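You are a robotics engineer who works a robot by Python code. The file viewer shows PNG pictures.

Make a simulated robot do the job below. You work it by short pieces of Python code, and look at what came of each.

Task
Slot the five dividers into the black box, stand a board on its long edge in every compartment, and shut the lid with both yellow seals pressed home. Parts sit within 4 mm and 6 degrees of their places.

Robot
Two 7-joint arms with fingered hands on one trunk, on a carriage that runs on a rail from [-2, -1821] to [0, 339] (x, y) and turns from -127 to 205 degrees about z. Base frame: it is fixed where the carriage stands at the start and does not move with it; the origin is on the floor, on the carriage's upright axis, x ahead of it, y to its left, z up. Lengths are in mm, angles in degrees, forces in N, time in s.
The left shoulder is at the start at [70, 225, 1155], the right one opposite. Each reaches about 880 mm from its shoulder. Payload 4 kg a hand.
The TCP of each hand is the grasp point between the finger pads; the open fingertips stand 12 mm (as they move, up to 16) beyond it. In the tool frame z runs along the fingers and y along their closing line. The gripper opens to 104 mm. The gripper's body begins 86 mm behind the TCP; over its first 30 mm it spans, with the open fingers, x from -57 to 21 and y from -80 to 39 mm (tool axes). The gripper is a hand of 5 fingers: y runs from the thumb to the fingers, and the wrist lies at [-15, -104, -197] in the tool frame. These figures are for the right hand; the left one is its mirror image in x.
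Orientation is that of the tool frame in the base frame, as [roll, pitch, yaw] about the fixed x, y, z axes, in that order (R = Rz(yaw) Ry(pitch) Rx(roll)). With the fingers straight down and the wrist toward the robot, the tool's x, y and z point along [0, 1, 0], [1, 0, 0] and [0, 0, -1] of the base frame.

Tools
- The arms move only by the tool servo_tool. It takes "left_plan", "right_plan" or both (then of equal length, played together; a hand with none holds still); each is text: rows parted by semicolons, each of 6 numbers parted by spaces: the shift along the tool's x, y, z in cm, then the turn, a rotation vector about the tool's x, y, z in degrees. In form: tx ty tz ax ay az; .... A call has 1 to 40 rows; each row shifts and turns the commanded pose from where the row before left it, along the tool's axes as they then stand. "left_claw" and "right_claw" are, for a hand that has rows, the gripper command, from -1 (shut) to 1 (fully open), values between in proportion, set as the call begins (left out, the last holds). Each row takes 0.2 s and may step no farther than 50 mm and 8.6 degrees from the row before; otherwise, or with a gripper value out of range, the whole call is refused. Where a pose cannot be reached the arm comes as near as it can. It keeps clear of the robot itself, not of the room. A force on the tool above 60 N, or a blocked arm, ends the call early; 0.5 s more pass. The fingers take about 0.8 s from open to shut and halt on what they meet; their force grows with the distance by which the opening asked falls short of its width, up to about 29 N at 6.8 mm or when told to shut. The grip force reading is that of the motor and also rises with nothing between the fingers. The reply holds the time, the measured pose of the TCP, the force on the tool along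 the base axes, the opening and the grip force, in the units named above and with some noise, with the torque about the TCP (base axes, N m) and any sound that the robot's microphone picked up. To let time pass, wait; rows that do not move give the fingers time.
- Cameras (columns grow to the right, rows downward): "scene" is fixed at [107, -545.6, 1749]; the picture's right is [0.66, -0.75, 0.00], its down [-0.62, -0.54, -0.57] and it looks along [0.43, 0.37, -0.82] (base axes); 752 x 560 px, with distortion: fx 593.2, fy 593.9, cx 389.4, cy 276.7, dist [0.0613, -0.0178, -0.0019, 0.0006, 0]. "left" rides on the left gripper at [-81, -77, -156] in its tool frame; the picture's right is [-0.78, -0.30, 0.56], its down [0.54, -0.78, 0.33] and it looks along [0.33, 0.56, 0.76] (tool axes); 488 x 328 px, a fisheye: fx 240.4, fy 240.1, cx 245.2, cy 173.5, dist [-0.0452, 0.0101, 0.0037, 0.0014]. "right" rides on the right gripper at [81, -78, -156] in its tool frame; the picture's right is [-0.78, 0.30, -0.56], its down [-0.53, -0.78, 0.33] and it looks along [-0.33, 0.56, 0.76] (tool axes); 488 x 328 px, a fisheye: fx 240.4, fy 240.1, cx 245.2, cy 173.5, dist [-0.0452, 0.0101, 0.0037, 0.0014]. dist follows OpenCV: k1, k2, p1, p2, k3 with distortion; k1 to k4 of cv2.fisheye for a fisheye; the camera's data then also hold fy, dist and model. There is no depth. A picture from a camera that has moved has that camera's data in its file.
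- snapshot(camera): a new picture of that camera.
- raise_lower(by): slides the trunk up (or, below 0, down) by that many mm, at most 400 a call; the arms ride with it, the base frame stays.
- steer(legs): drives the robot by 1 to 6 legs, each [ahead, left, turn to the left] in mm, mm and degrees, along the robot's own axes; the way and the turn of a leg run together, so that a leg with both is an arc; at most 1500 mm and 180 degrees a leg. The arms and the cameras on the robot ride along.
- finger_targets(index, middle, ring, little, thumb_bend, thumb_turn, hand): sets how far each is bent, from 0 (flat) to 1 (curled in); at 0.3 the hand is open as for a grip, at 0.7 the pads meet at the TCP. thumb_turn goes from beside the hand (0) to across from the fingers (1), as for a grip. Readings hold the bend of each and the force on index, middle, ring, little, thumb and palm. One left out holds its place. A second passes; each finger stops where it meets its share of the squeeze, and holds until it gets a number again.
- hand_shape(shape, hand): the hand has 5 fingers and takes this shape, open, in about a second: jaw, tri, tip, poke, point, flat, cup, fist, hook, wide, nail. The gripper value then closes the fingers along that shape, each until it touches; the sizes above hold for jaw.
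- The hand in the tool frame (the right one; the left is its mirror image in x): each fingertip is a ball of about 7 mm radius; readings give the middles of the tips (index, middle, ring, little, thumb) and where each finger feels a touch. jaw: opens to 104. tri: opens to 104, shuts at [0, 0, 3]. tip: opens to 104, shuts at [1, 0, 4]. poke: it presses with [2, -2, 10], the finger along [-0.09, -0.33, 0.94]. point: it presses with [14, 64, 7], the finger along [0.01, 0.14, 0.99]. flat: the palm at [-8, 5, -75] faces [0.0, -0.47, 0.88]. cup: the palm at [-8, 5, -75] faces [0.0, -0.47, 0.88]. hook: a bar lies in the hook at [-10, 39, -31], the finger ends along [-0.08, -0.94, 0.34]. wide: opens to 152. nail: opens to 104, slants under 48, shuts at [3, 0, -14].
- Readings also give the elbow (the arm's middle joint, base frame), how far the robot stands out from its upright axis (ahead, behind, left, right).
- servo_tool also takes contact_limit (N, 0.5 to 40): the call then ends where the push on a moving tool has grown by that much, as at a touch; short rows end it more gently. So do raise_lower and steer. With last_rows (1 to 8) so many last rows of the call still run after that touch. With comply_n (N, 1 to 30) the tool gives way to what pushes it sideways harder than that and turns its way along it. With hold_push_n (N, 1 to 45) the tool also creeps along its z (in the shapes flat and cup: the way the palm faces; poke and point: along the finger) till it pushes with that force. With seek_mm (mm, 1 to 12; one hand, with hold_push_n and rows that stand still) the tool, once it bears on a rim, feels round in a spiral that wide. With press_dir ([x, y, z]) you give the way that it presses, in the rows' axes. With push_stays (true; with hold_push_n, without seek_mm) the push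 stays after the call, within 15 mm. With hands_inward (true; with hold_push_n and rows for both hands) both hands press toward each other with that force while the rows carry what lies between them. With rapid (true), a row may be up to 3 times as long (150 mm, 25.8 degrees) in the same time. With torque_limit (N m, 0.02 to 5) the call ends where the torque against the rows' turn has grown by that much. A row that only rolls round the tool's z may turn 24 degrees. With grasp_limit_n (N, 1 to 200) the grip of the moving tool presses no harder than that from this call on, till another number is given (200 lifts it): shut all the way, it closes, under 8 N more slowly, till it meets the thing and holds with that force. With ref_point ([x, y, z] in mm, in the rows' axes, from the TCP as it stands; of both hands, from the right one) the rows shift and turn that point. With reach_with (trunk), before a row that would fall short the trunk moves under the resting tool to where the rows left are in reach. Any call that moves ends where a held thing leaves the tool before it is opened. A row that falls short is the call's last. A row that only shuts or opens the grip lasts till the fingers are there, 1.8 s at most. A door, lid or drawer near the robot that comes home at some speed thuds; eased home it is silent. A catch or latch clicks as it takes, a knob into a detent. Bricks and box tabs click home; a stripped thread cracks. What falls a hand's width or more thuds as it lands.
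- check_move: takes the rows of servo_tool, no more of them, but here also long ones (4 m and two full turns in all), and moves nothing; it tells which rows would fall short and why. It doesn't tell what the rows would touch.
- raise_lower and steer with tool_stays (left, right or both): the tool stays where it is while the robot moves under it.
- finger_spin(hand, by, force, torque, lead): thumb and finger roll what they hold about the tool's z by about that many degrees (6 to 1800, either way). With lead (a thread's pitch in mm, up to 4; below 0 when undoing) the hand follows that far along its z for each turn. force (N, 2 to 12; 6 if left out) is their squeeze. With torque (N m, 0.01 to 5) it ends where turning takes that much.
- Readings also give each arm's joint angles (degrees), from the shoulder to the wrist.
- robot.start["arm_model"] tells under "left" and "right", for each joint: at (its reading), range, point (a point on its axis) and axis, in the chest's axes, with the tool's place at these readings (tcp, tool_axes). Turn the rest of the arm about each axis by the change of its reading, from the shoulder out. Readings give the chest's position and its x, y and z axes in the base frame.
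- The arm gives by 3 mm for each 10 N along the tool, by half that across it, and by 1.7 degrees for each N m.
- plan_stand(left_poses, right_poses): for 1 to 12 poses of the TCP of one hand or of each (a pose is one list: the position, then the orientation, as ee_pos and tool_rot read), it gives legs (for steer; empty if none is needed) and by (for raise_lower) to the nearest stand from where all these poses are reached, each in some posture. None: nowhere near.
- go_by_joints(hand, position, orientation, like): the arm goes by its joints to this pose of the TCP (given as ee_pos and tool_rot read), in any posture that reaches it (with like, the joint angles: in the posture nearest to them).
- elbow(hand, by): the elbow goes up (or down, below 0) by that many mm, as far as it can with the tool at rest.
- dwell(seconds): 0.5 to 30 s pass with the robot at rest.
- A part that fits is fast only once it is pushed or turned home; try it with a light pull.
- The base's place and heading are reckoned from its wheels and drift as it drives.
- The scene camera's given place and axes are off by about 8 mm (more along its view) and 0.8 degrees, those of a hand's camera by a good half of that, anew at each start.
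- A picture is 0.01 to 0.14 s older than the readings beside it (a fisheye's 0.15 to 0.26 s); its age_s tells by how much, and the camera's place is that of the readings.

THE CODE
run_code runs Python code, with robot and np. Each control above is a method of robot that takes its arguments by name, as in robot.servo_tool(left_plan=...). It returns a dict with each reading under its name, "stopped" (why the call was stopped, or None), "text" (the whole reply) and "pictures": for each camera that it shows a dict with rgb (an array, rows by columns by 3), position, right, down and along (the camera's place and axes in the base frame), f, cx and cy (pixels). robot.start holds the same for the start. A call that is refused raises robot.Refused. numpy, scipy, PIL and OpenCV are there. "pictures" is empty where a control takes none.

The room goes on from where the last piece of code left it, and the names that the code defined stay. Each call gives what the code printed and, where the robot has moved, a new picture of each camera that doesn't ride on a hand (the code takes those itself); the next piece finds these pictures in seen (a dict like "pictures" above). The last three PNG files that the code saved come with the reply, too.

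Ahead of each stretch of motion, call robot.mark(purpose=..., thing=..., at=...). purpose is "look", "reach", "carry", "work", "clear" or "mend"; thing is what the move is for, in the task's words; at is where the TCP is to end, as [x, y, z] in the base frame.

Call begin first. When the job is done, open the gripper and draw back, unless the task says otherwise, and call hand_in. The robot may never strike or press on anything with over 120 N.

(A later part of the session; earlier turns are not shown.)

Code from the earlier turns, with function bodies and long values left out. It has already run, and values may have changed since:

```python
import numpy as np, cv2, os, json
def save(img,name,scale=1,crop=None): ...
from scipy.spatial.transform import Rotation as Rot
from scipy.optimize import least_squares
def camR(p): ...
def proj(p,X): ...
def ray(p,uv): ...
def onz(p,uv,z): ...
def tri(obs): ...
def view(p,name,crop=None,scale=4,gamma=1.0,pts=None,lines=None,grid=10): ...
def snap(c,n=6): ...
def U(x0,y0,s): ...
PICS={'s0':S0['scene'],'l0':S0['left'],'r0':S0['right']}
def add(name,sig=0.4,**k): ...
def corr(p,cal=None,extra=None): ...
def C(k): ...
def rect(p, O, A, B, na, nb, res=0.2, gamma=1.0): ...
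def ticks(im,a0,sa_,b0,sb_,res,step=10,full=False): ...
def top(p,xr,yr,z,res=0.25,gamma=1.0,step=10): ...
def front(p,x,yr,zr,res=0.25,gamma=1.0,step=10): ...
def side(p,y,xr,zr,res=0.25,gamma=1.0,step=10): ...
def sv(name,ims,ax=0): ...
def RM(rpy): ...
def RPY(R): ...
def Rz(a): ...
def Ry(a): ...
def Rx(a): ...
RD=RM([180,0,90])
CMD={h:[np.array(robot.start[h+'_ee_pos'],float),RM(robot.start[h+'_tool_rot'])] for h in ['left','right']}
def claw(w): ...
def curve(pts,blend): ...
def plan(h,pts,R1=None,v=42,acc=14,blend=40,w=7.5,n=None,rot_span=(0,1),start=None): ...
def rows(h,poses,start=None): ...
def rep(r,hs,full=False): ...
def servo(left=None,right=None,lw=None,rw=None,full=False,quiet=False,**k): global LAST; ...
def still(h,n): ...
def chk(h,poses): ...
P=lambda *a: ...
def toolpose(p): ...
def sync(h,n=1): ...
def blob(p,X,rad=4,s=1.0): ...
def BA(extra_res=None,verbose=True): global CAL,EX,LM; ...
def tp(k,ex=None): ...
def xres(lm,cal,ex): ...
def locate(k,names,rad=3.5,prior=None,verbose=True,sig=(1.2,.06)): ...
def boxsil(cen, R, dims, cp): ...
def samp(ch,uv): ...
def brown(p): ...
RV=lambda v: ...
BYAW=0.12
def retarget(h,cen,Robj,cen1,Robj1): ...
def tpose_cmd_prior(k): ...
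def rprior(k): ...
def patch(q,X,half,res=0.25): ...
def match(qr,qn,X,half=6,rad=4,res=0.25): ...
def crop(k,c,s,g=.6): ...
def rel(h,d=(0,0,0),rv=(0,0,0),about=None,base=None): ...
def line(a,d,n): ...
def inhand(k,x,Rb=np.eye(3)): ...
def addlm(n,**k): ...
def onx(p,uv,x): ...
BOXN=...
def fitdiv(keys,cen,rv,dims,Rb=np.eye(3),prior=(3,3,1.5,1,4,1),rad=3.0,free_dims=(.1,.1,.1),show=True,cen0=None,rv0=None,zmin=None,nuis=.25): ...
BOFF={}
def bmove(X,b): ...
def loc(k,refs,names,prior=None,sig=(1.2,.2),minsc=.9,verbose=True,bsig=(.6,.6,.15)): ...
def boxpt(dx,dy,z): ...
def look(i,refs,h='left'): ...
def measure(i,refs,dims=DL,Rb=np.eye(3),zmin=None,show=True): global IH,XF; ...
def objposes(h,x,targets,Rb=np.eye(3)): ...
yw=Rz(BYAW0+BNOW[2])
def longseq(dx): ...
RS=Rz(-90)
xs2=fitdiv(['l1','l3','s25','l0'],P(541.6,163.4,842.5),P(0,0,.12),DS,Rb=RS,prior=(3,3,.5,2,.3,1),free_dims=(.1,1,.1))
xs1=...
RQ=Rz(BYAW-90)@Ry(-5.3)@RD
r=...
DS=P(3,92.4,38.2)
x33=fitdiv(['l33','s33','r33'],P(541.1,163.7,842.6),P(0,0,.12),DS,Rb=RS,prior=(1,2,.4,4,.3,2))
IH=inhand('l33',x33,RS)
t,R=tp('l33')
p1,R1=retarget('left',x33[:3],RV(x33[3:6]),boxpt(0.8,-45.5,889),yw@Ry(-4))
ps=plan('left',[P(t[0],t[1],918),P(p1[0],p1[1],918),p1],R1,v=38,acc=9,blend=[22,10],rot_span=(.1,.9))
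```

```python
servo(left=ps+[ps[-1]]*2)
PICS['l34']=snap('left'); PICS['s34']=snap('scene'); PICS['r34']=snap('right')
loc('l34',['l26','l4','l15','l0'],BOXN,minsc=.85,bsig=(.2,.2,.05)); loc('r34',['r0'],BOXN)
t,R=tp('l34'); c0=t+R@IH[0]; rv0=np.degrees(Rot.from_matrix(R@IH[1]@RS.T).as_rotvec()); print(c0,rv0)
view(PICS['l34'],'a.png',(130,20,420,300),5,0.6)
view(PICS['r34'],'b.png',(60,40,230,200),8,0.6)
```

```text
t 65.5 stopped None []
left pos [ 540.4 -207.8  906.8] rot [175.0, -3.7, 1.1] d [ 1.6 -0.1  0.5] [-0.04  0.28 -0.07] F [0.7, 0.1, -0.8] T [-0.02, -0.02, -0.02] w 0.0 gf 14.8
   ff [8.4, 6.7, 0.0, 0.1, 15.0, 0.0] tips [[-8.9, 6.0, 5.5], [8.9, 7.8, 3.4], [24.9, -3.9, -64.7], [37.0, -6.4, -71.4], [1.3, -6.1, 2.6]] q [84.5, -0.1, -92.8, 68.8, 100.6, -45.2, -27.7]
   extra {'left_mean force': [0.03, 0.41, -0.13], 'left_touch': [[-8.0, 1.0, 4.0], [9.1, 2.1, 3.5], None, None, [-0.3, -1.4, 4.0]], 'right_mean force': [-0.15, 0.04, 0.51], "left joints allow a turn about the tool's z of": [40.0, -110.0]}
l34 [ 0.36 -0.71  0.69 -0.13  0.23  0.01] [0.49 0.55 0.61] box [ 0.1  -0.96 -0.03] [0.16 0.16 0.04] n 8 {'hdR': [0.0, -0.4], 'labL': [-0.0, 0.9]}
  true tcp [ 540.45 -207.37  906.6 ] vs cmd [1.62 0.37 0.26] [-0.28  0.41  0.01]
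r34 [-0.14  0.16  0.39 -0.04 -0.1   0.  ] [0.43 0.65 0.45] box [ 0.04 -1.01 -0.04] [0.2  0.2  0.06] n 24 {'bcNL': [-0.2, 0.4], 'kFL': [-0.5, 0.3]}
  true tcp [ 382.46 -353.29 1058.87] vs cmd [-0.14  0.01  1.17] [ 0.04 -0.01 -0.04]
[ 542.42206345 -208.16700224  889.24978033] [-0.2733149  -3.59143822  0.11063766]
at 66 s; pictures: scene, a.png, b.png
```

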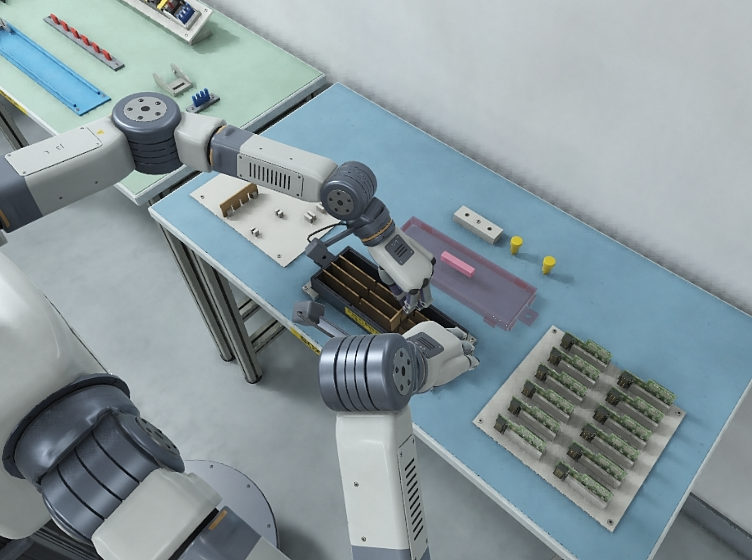

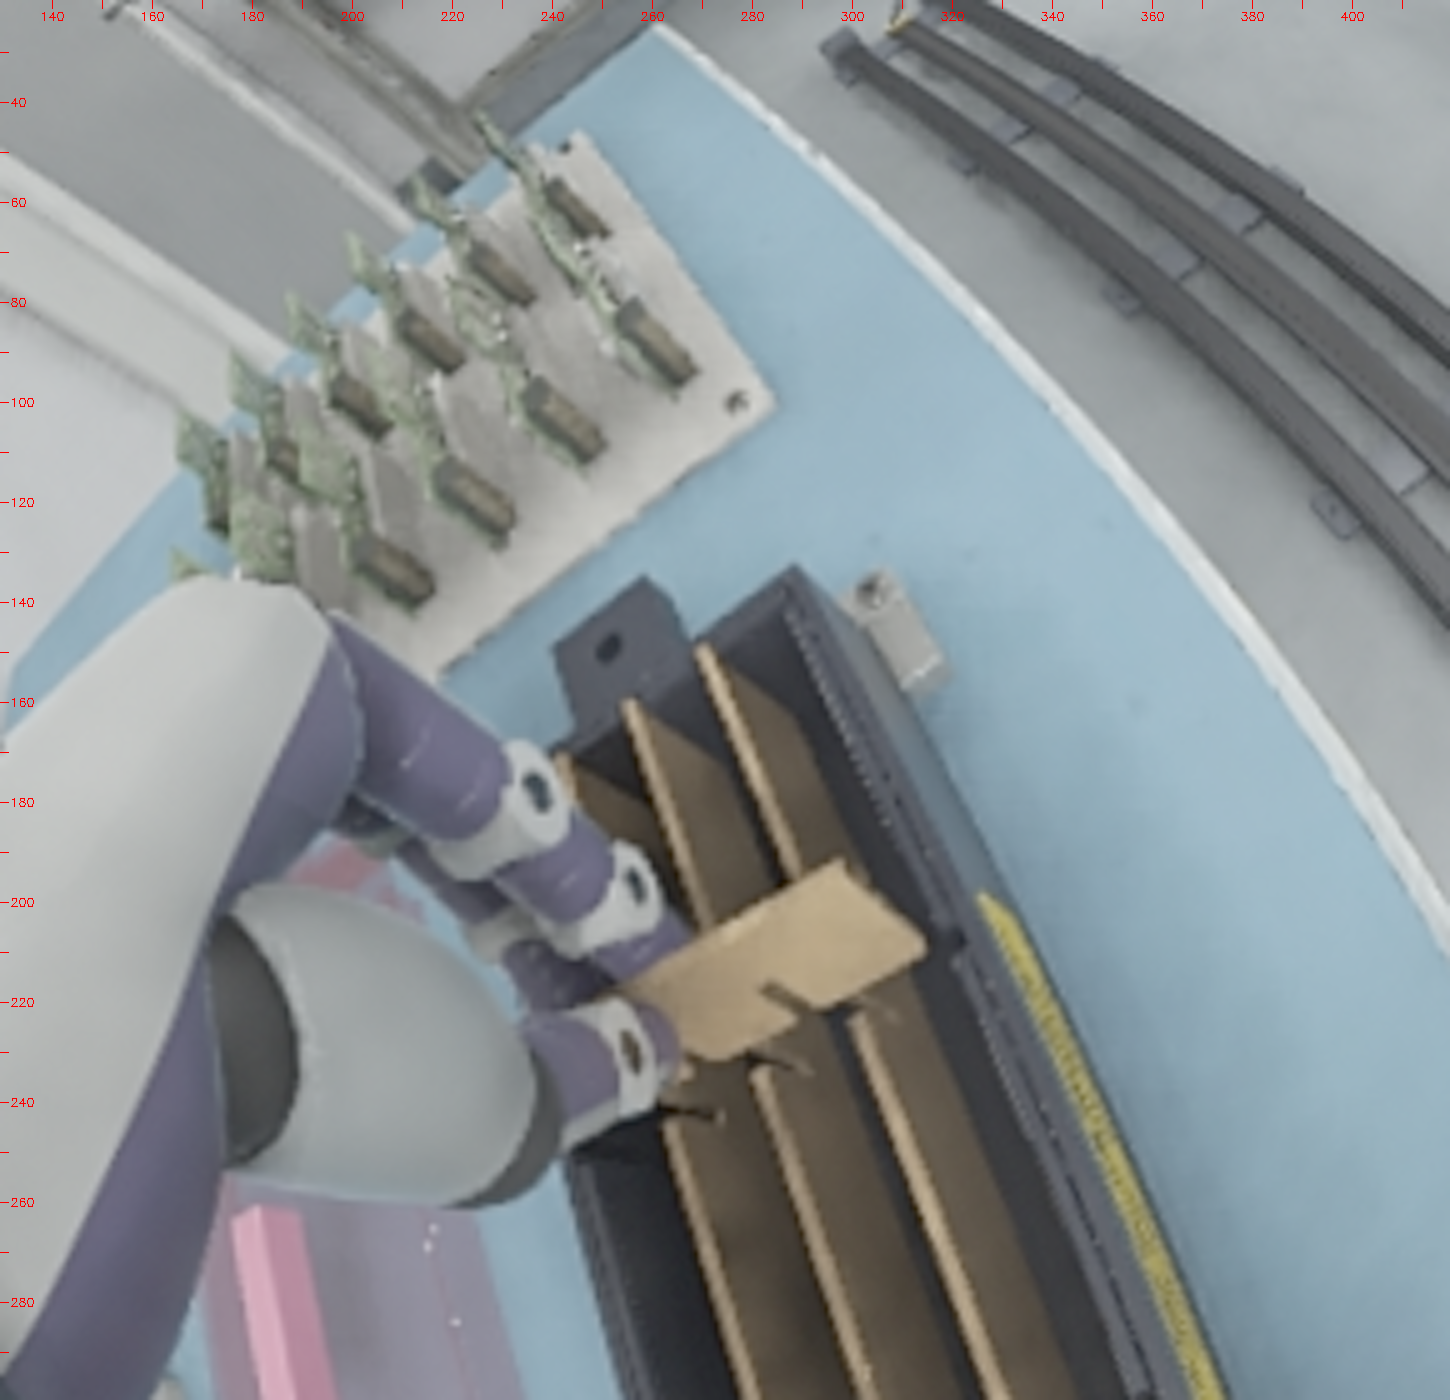

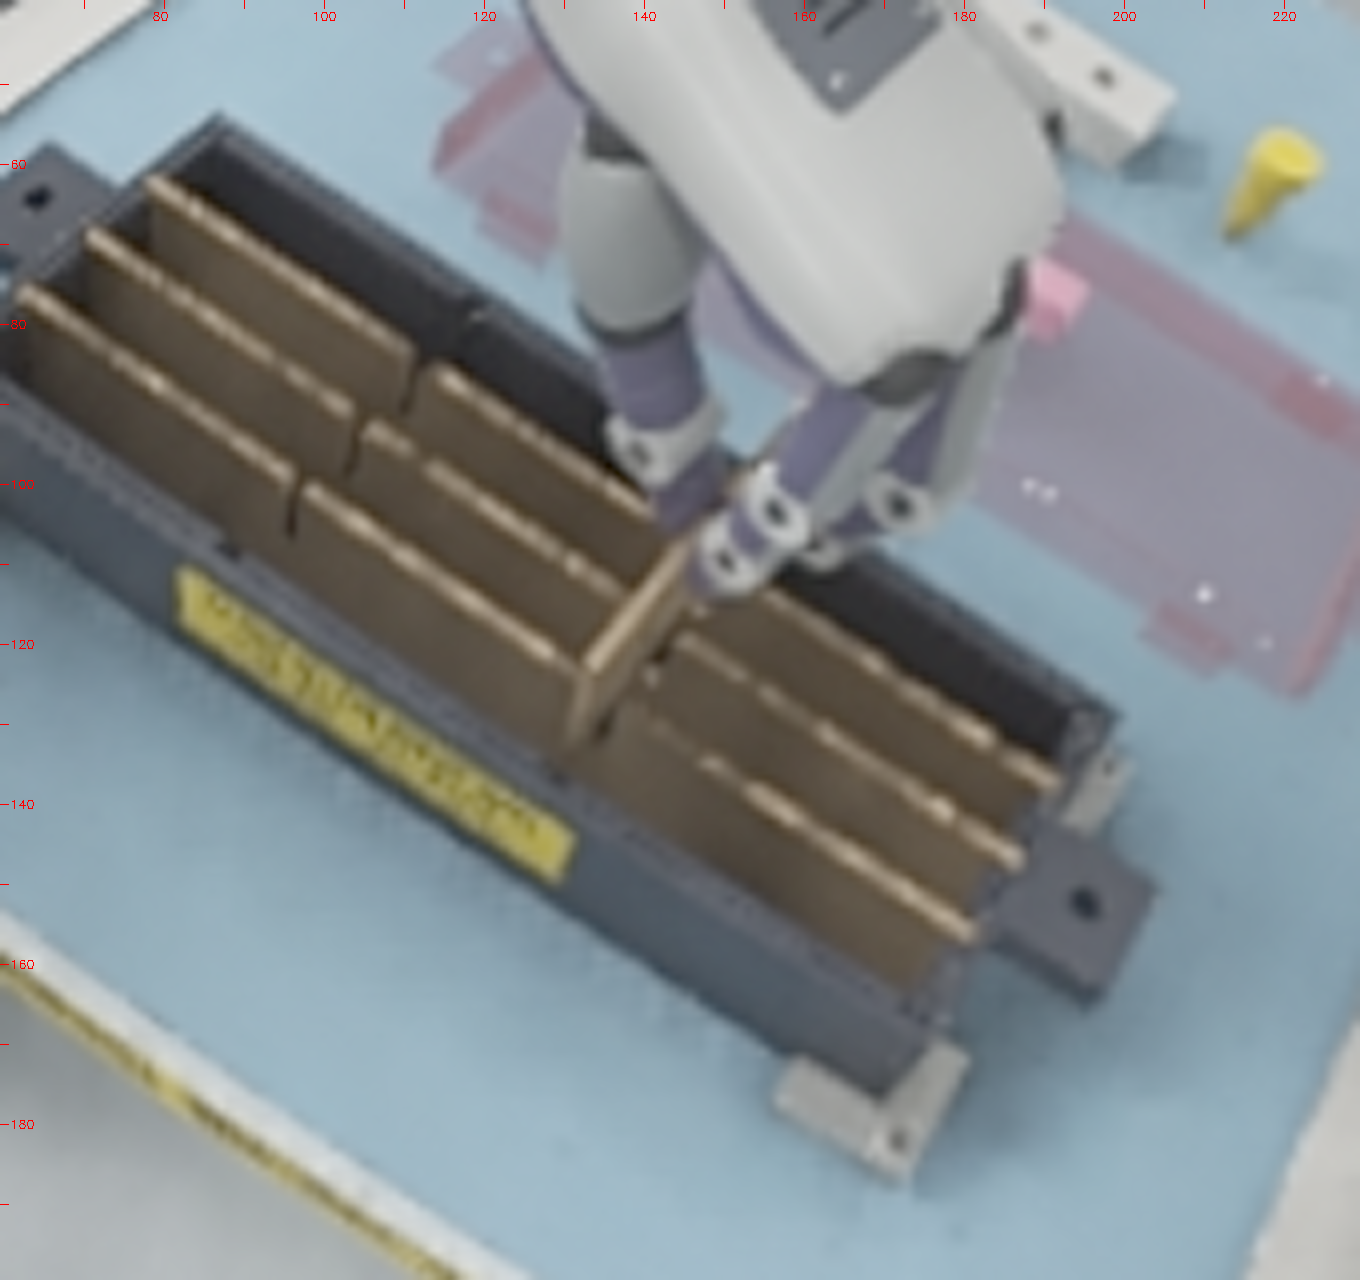

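```python
from scipy.ndimage import spline_filter
def use_lum(k,off):
    g=PICS[k]['rgb'].astype(float); PICS[k]['_br']=spline_filter(g[...,0]-off)
for k in ['l34','r34','s34']:
    q=C(k); uv=proj(q,c0+P(-32,0,2))[0]; print(k,PICS[k]['rgb'][int(uv[1]),int(uv[0])])
use_lum('l34',105); use_lum('r34',62); use_lum('s34',60)
x34=fitdiv(['l34'],c0,rv0,DS,Rb=RS,prior=(1.5,1,.5,2,1.5,2)); inhand('l34',x34,RS)
def wire(x,Rb):
    R=RV(x[3:6])@Rb; h=x[6:9]/2; f=lambda s:[x[:3]+R@(h*P(s,a,b)) for a,b in [(-1,-1),(1,-1),(1,1),(-1,1),(-1,-1)]]
    return [f(1),f(-1)]
view(C('r34'),'a.png',(120,90,165,145),18,.6,lines=wire(x34,RS))
view(C('s34'),'b.png',(380,285,440,340),16,.6,lines=wire(x34,RS))
```

```text
l34 [150 126  91]
r34 [102  85  62]
s34 [78 66 46]
cen [ 543.3  -207.41  889.19] [0.4  0.57 0.49] rot [ 0.3  -2.92 -0.46] [0.86 0.72 0.98] nuis [0. 0. 0. 0.] n [49]
bottom ends [[590.41, -207.69, 872.47], [498.13, -206.94, 867.77]] top ends [[588.46, -207.88, 910.62], [496.19, -207.13, 905.92]]
in hand [ 1.76 -1.51 17.49] [ 3.7   4.83 88.29]
at 66 s; pictures: fit.png, a.png, b.png
```

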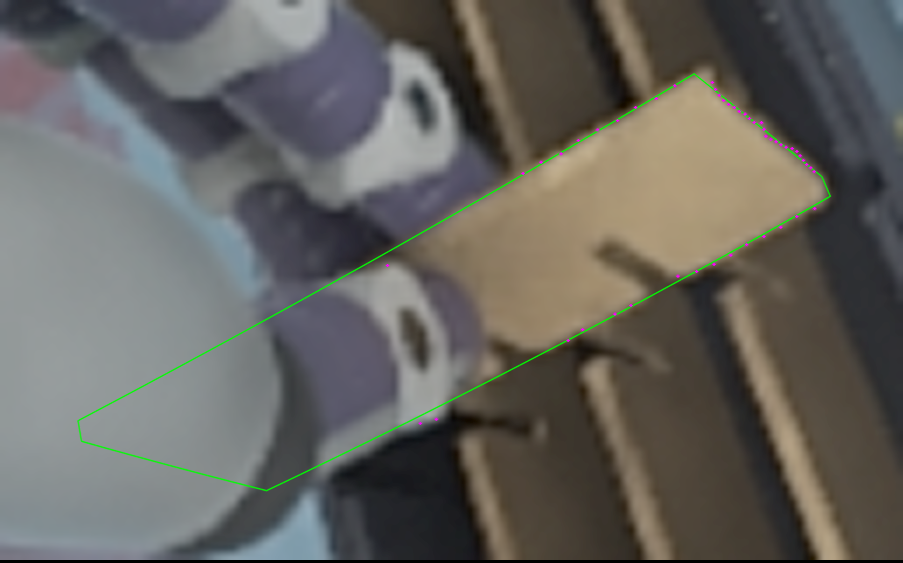

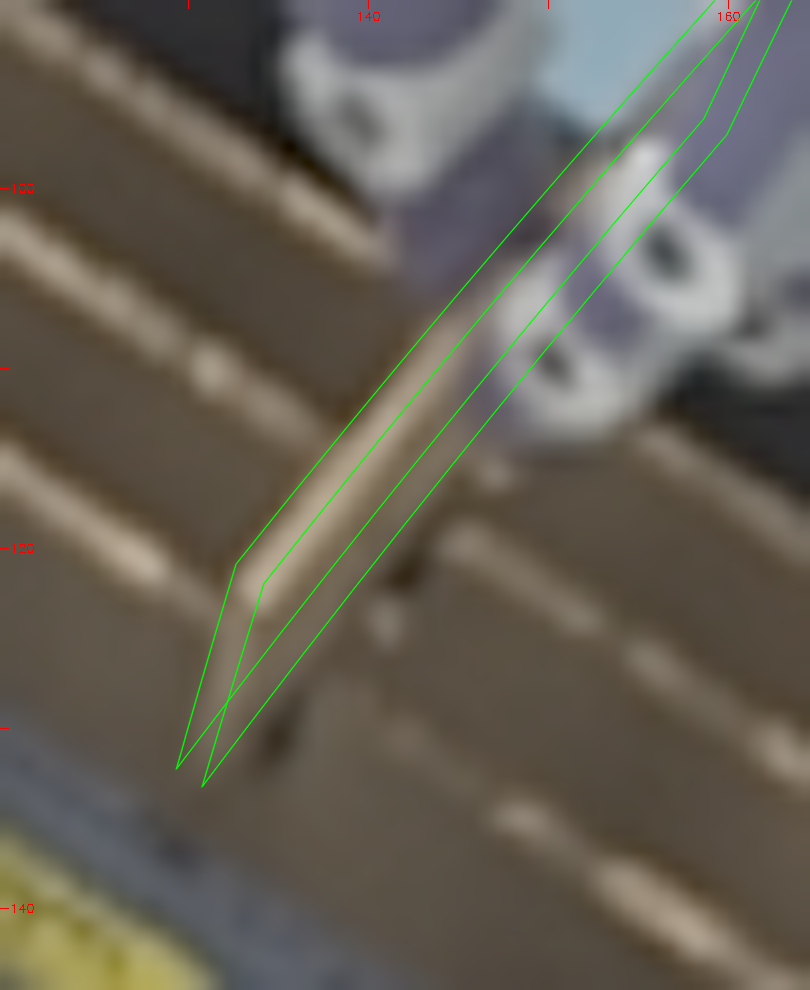

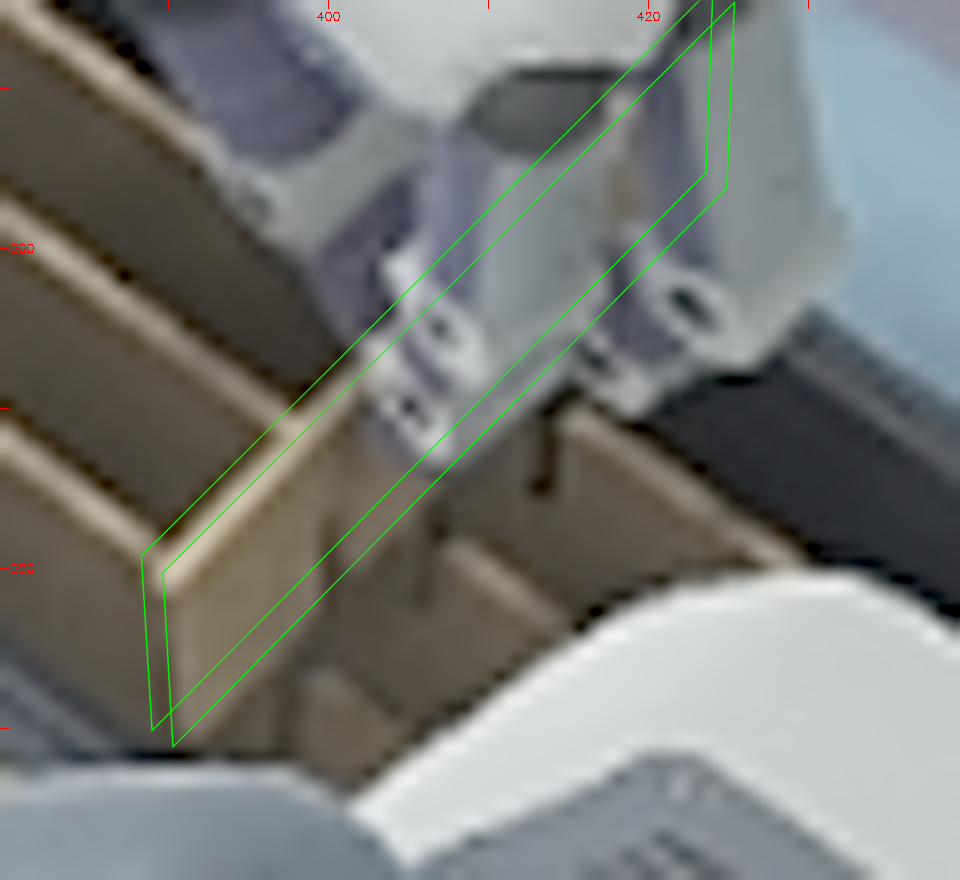

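```python
def ridge(k,x,Rb,ts):
    q=C(k); R=RV(x[3:6])@Rb; g=spline_filter(PICS[k]['rgb'][...,0].astype(float)); out=[]
    for t in ts:
        N=P(0,t,1); uv=proj(q,[x[:3]+R@(N*x[6:9]/2),x[:3]+R@((N+P(0,.01,0))*x[6:9]/2)]); tg=uv[1]-uv[0]; tg/=np.linalg.norm(tg); n=P(-tg[1],tg[0])
        s=np.arange(-2,2.01,.05); pr=samp(g,uv[0]+s[:,None]*n); j=pr.argmax()
        if 0<j<len(s)-1: out.append((k,N,uv[0]+s[j]*n,n))
    return out
def fitshort(kl,others,x0,Rb=RS,prior=(1.5,1.5,1,2,1.5,2),ts=np.linspace(.45,.92,6),show=True):
    xl=fitdiv([kl],x0[:3],x0[3:6],DS,Rb=Rb,prior=prior,show=False)
    q=C(kl); W=lambda x,N:x[:3]+(N*DS/2)@(RV(x[3:6])@Rb).T
    E=[]
    for a,A,B in boxsil(xl[:3],RV(xl[3:6])@Rb,DS,q['position']):
        if a==0: continue
        for t in np.linspace(.05,.95,10):
            N=A+(B-A)*t
            if N[1]>(0.25 if N[2]>0 else 0):
                uv=proj(q,W(xl,np.array([N,N+(B-A)*.01]))); tg=uv[1]-uv[0]; tg/=np.linalg.norm(tg); E.append((kl,N,uv[0],P(-tg[1],tg[0]),.45))
    x=xl[:6].copy()
    for it in range(2):
        Rg=[o+(.45,) for k in others for o in ridge(k,np.r_[x,DS],Rb,ts)]
        def f(x):
            r=np.array([(proj(C(k),W(x,N[None]))[0]-u)@n/s for k,N,u,n,s in E+Rg]); return np.r_[np.sign(r)*np.sqrt(np.log1p(r**2)),(x-x0[:6])/prior]
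        s=least_squares(f,x); x=s.x
    sd=np.sqrt(np.diag(np.linalg.inv(s.jac.T@s.jac))); x=np.r_[x,DS]
    print('SHORT cen',x[:3].round(2),sd[:3].round(2),'rot',x[3:6].round(2),sd[3:].round(2),'ridge res',(s.fun[len(E):-6]*.45).round(1))
    print('  bottom near/far',W(x,np.array([[0,1,-1],[0,-1,-1.]])).round(2).tolist())
    return x
print(RS@P(0,1,0))
RS=Rz(90)   # model +y = near end
IH=(IH[0],IH[1]@Rz(180))
x34=fitshort('l34',['r34','s34'],np.r_[c0,rv0]); inhand('l34',x34,RS)
view(C('r34'),'a.png',(120,90,165,145),14,.6,lines=wire(x34,RS))
sv('b.png',[top(C(k),(480,600),(-330,-140),860,0.15,0.6) for k in ['l34','r34']])
```

```text
[1. 0. 0.]
cen [ 543.3  -207.2   889.19] [0.45 0.7  0.93] rot [ 0.28 -2.92 -0.13] [0.87 0.73 1.  ] nuis [ 0. -0.  0. -0.] n [49]
bottom ends [[590.41, -207.22, 872.46], [498.14, -206.99, 867.76]] top ends [[588.47, -207.41, 910.61], [496.19, -207.18, 905.91]]
SHORT cen [ 541.78 -206.7   890.02] [0.53 0.44 0.62] rot [-0.24 -4.1   0.48] [0.42 0.88 0.71] ridge res [ 0.5  0.4 -0.3  0.2 -0.  -0.  -0.7  0.6  0.5]
  bottom near/far [[589.23, -206.39, 874.27], [497.07, -207.17, 867.66]]
in hand [ 0.31 -2.16 16.5 ] [ 4.26  3.47 89.21]
at 66 s; pictures: a.png, b.png
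```

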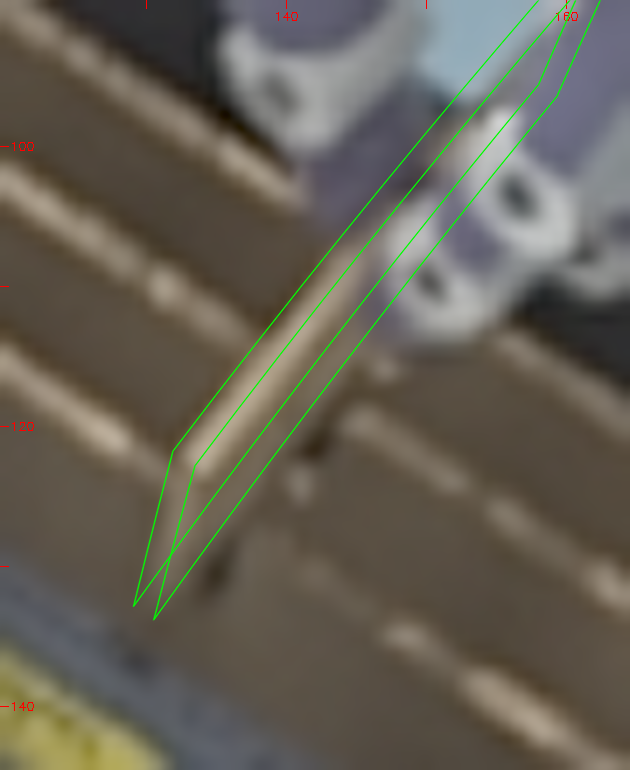

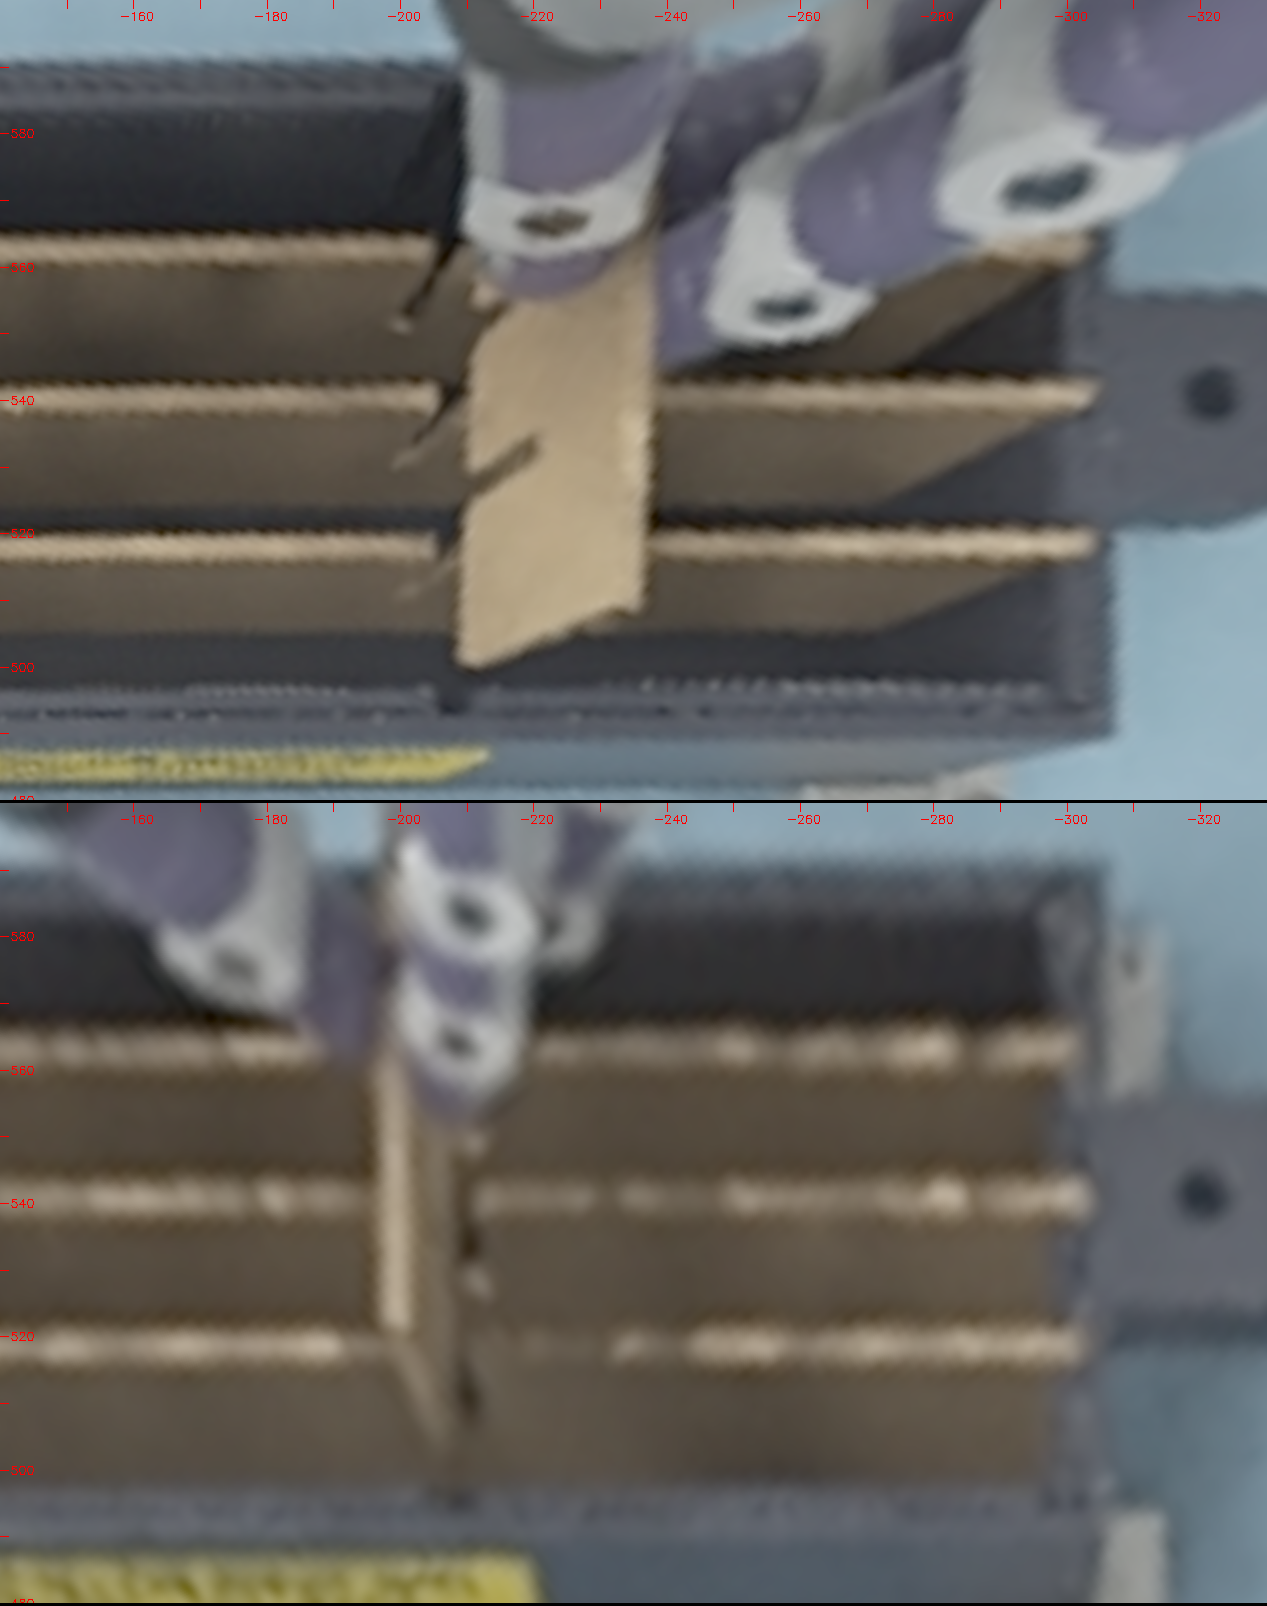

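```python
x34=fitshort('l34',['r34','s34'],np.r_[c0,rv0],Rb=RS); IH=inhand('l34',x34,RS)
view(C('r34'),'a.png',(120,90,165,145),12,.6,lines=wire(x34,RS))
view(C('s34'),'b.png',(380,285,440,340),12,.6,lines=wire(x34,RS))
view(C('l34'),'c.png',(250,180,335,255),10,.6,lines=wire(x34,RS))
print(boxpt(-46.65,-45.5,861),boxpt(46.65,-45.5,861))
```

```text
cen [ 543.3  -207.2   889.19] [0.45 0.7  0.93] rot [ 0.28 -2.92 -0.13] [0.87 0.73 1.  ] nuis [ 0. -0.  0. -0.] n [49]
bottom ends [[498.14, -206.99, 867.76], [590.41, -207.22, 872.46]] top ends [[496.19, -207.18, 905.91], [588.47, -207.41, 910.61]]
SHORT cen [ 543.79 -207.92  887.82] [0.17 0.35 0.42] rot [ 0.58 -3.26  0.14] [0.43 0.61 0.65] ridge res [-0.  -0.   0.  -0.   0.  -0.1  0.1 -0.1  0.1  0.2  0.1  0.2]
  bottom near/far [[498.75, -207.83, 866.12], [591.0, -207.63, 871.39]]
in hand [ 2.15 -1.11 18.92] [ 4.23  4.77 88.86]
[ 493.47152876 -208.52322149  861.        ] [ 586.77141365 -208.37666625  861.        ]
at 66 s; pictures: a.png, b.png, c.png
```

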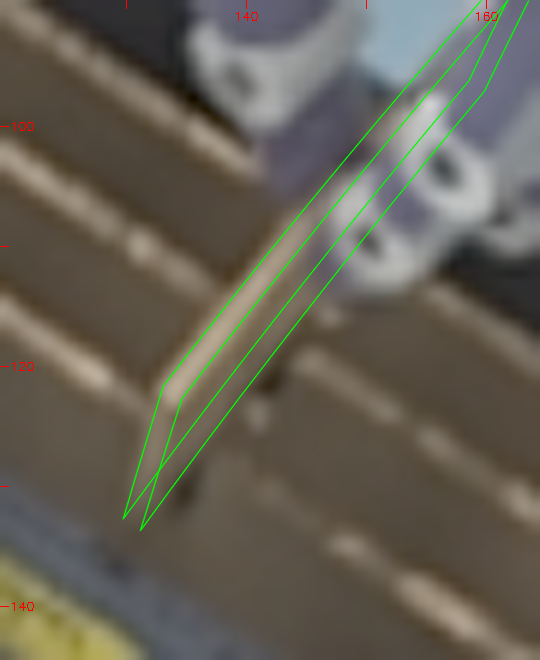

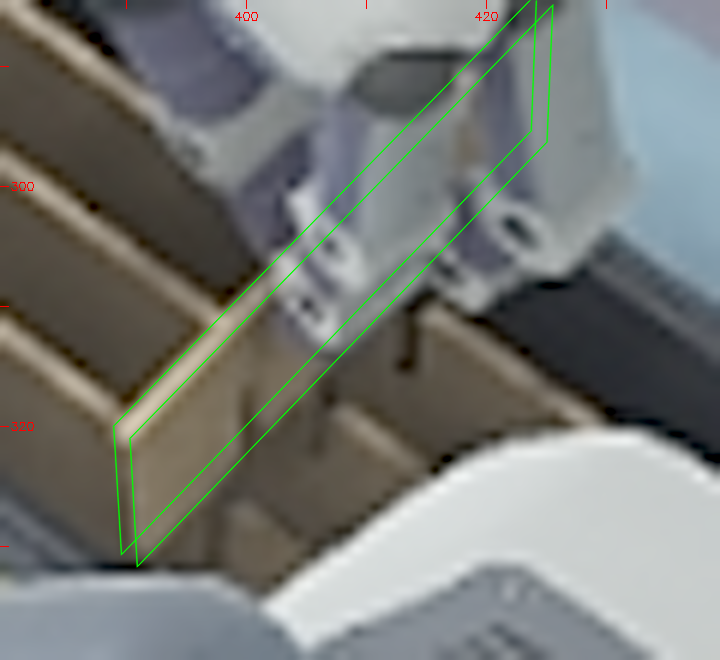

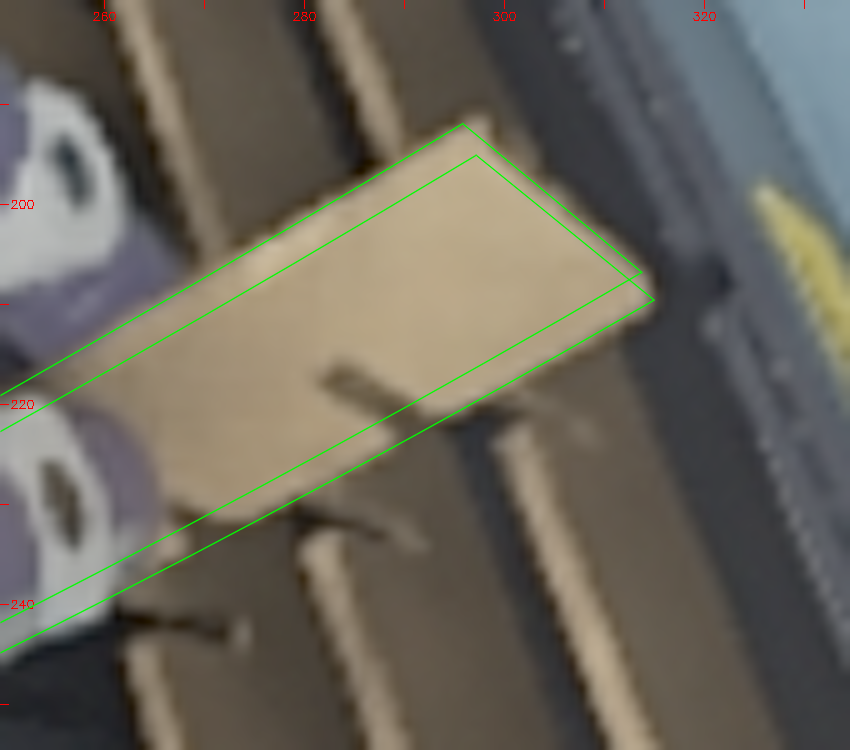

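```python
t,R=tp('l34'); CMD['left']=[t,R]
def sseq(dy,L): return [(boxpt(cx,dy,cz),yw@Ry(th)) for cx,cz,th in L]
ps=objposes('left',x34,sseq(-45.5,[(0.5,887.8,-4),(-0.9,886.5,-5),(-0.9,883,-5),(-1.5,879.8,-5)]),RS)
r=servo(left=ps+[ps[-1]]*2)
def measure_s(i,refs):
    global IH,XF
    kl,kr,ks_=['%s%d'%(c,i) for c in 'lrs']
    PICS[kl]=snap('left'); PICS[ks_]=snap('scene'); PICS[kr]=snap('right')
    loc(kl,refs,BOXN2,minsc=.88,bsig=(.4,.3,.06)); loc(kr,['r0'],BOXN,verbose=False); print('box by right',BOFF[kr].round(2))
    t,R=tp(kl); c0=t+R@IH[0]; rv0=np.degrees(Rot.from_matrix(R@IH[1]@RS.T).as_rotvec()); print('expected',c0.round(2),rv0.round(2))
    uv=proj(C(kl),c0+P(-32,0,8))[0]; use_lum(kl,PICS[kl]['rgb'][int(uv[1]),int(uv[0]),0]*.7)
    XF=fitshort(kl,[kr,ks_],np.r_[c0,rv0],Rb=RS,prior=(1,1,.7,1.5,1.5,1.5)); IH=inhand(kl,XF,RS); CMD['left']=[t,R]
    view(C(kl),'c.png',(230,170,345,265),10,.6,lines=wire(XF,RS))
BOXN2=BOXN+['boxNR']
measure_s(35,['l34'])
```

```text
t 66.8 stopped None []
left pos [ 534.3 -208.3  898.1] rot [174.3, -5.6, 1.2] d [-0.4 -0.6 -0.4] [ 0.15 -0.31  0.04] F [0.7, 0.1, 0.1] T [0.01, 0.01, 0.0] w 0.0 gf 14.7
   ff [8.0, 6.7, 0.0, 0.0, 14.8, 0.0] tips [[-8.9, 6.0, 5.5], [9.3, 7.4, 4.3], [24.9, -3.9, -64.7], [37.0, -6.4, -71.4], [1.3, -6.1, 2.6]] q [84.3, 0.7, -94.2, 71.8, 97.3, -42.4, -25.0]
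   extra {'left_mean force': [0.14, 0.45, -0.31], 'left_touch': [[-8.0, 1.0, 4.0], [8.8, 1.9, 3.3], None, None, [0.2, -0.4, 4.4]], 'right_mean force': [0.16, 0.18, 0.22], "left joints allow a turn about the tool's z of": [50.0, -10.0]}
l35 [-0.66  0.16  0.16 -0.12  0.17  0.16] [0.49 0.55 0.53] box [ 0.14 -0.9  -0.03] [0.23 0.2  0.06] n 13 {'seal1': [-0.5, 1.5], 'hdR': [0.5, 0.1]}
  true tcp [ 533.89 -208.61  898.72] vs cmd [-0.83 -0.9   0.26] [ 0.11 -0.16  0.21]
box by right [ 0.15 -1.23 -0.04]
expected [ 537.84 -209.3   880.07] [ 0.12 -5.16  0.3 ]
cen [ 538.22 -209.16  880.09] [0.39 0.56 0.65] rot [ 0.71 -6.33  0.91] [0.82 0.71 0.83] nuis [-0. -0.  0.  0.] n [49]
bottom ends [[494.41, -209.61, 856.01], [586.23, -208.21, 866.21]] top ends [[490.2, -210.11, 893.98], [582.03, -208.71, 904.17]]
SHORT cen [ 537.91 -208.99  880.6 ] [0.17 0.33 0.39] rot [ 0.54 -5.81  0.3 ] [0.43 0.58 0.62] ridge res [-0.  -0.1 -0.1 -0.1 -0.2 -0.2  0.2  0.1 -0.  -0.1 -0.  -0.1]
  bottom near/far [[493.88, -209.02, 856.92], [585.8, -208.58, 866.27]]
in hand [ 2.27 -1.37 18.38] [ 5.07  4.58 88.8 ]
at 67 s; pictures: scene, c.png
```

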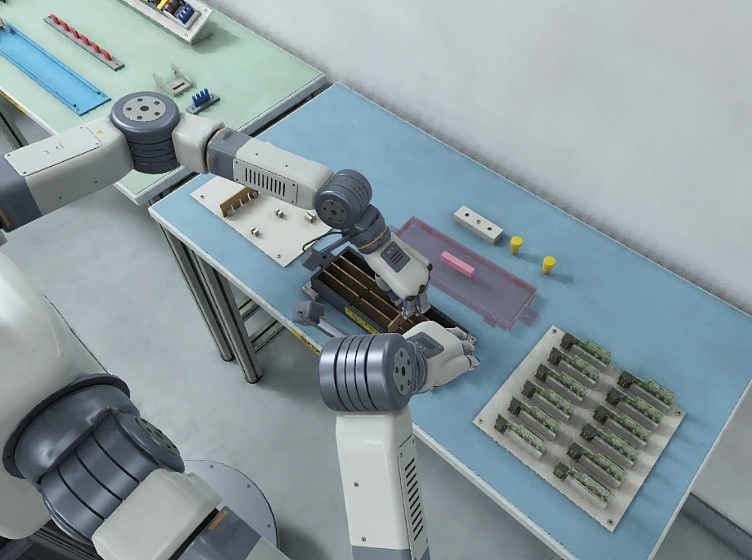

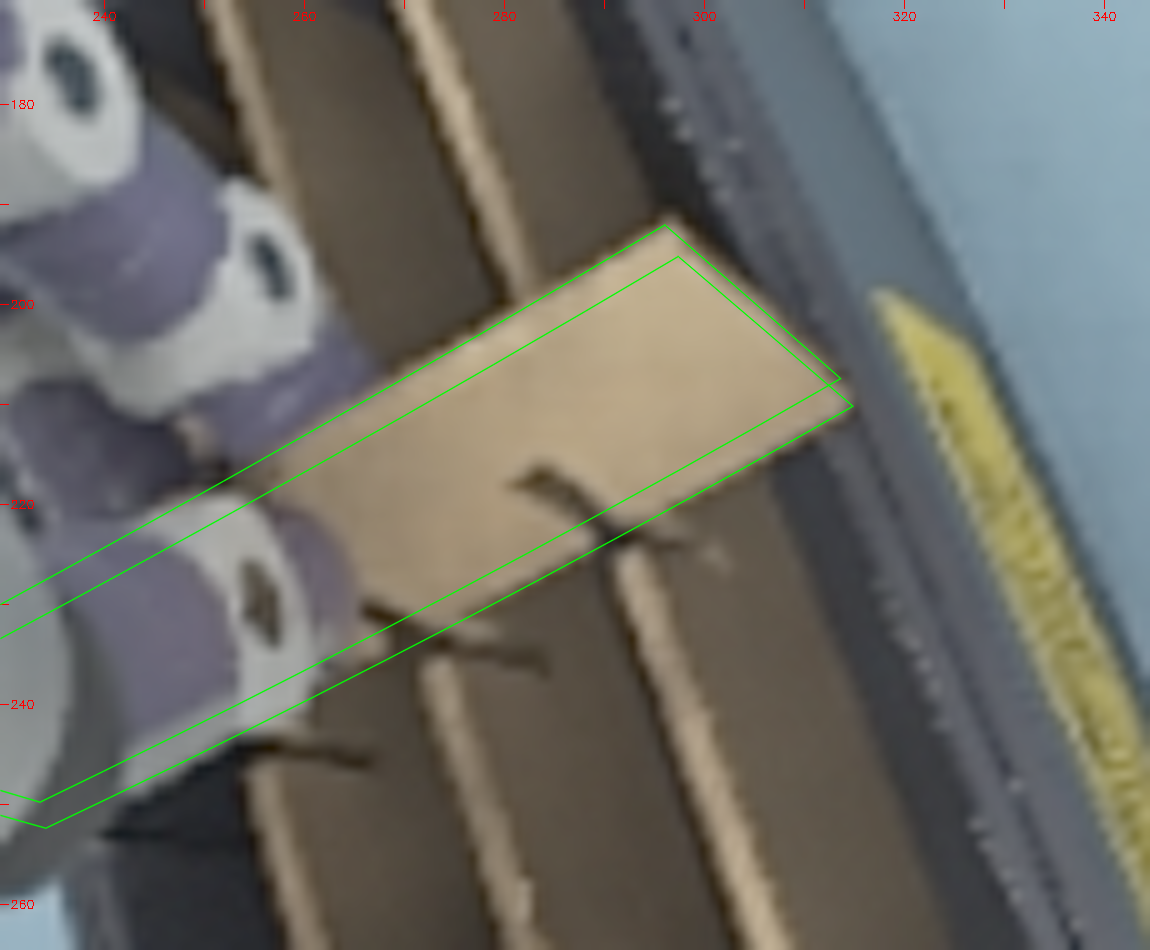

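```python
ps=objposes('left',XF,sseq(-45.6,[(-1.8,879.2,-4.5),(-1.4,877.3,-2.8),(-0.9,874.5,-1.2),(-0.4,871,-0.3)]),RS)
r=servo(left=ps+[ps[-1]]*2,contact_limit=6)
measure_s(36,['l35','l34'])
view(C('r36'),'a.png',(115,90,175,150),12,.6,lines=wire(XF,RS))
```

```text
t 68.3 stopped None []
left pos [ 537.2 -208.3  889.5] rot [174.0, -0.2, 1.1] d [-0.3 -0.3  0.1] [ 0.17 -0.26 -0.08] F [0.2, 1.7, 0.1] T [0.0, 0.02, -0.02] w 0.0 gf 14.8
   ff [8.4, 5.9, 0.0, 0.0, 14.8, 0.1] tips [[-8.9, 6.0, 5.5], [9.3, 7.4, 4.3], [24.9, -3.9, -64.7], [37.0, -6.4, -71.4], [1.3, -6.1, 2.6]] q [81.2, -0.6, -91.0, 65.7, 103.0, -46.6, -31.3]
   extra {'left_mean force': [0.15, 0.44, -0.27], 'left_touch': [[-9.0, 1.9, 4.4], [9.0, 1.8, 3.5], None, None, [-0.4, -1.3, 4.0]], 'right_mean force': [0.1, -0.31, -0.19], "left joints allow a turn about the tool's z of": [40.0, -110.0]}
l36 [-0.49 -0.9   0.18 -0.17  0.15  0.14] [0.49 0.43 0.45] box [ 0.32 -0.98 -0.02] [0.21 0.17 0.05] n 12 {'kNRc': [-0.6, 0.3]}
  true tcp [ 538.11 -207.84  888.89] vs cmd [ 0.65  0.15 -0.53] [-0.06 -0.25 -0.08]
box by right [ 0.16 -1.   -0.03]
expected [ 540.45 -208.42  870.48] [-0.06 -0.55  0.01]
cen [ 540.16 -208.65  870.52] [0.38 0.54 0.65] rot [ 0.71 -1.53  0.81] [1.15 0.76 1.02] nuis [ 0.  0. -0.  0.] n [39]
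bottom ends [[494.49, -209.05, 850.19], [586.85, -207.77, 852.67]] top ends [[493.47, -209.54, 888.38], [585.83, -208.25, 890.85]]
SHORT cen [ 540.05 -208.58  870.73] [0.15 0.33 0.38] rot [ 0.59 -1.25  0.52] [0.42 0.55 0.61] ridge res [-0.  -0.1 -0.1 -0.1 -0.2 -0.   0.1  0.1  0.1 -0.   0.1  0. ]
  bottom near/far [[494.28, -208.79, 850.63], [586.65, -207.97, 852.64]]
in hand [ 1.87 -1.2  18.14] [ 6.15  4.52 89.24]
at 68 s; pictures: scene, c.png, a.png
```

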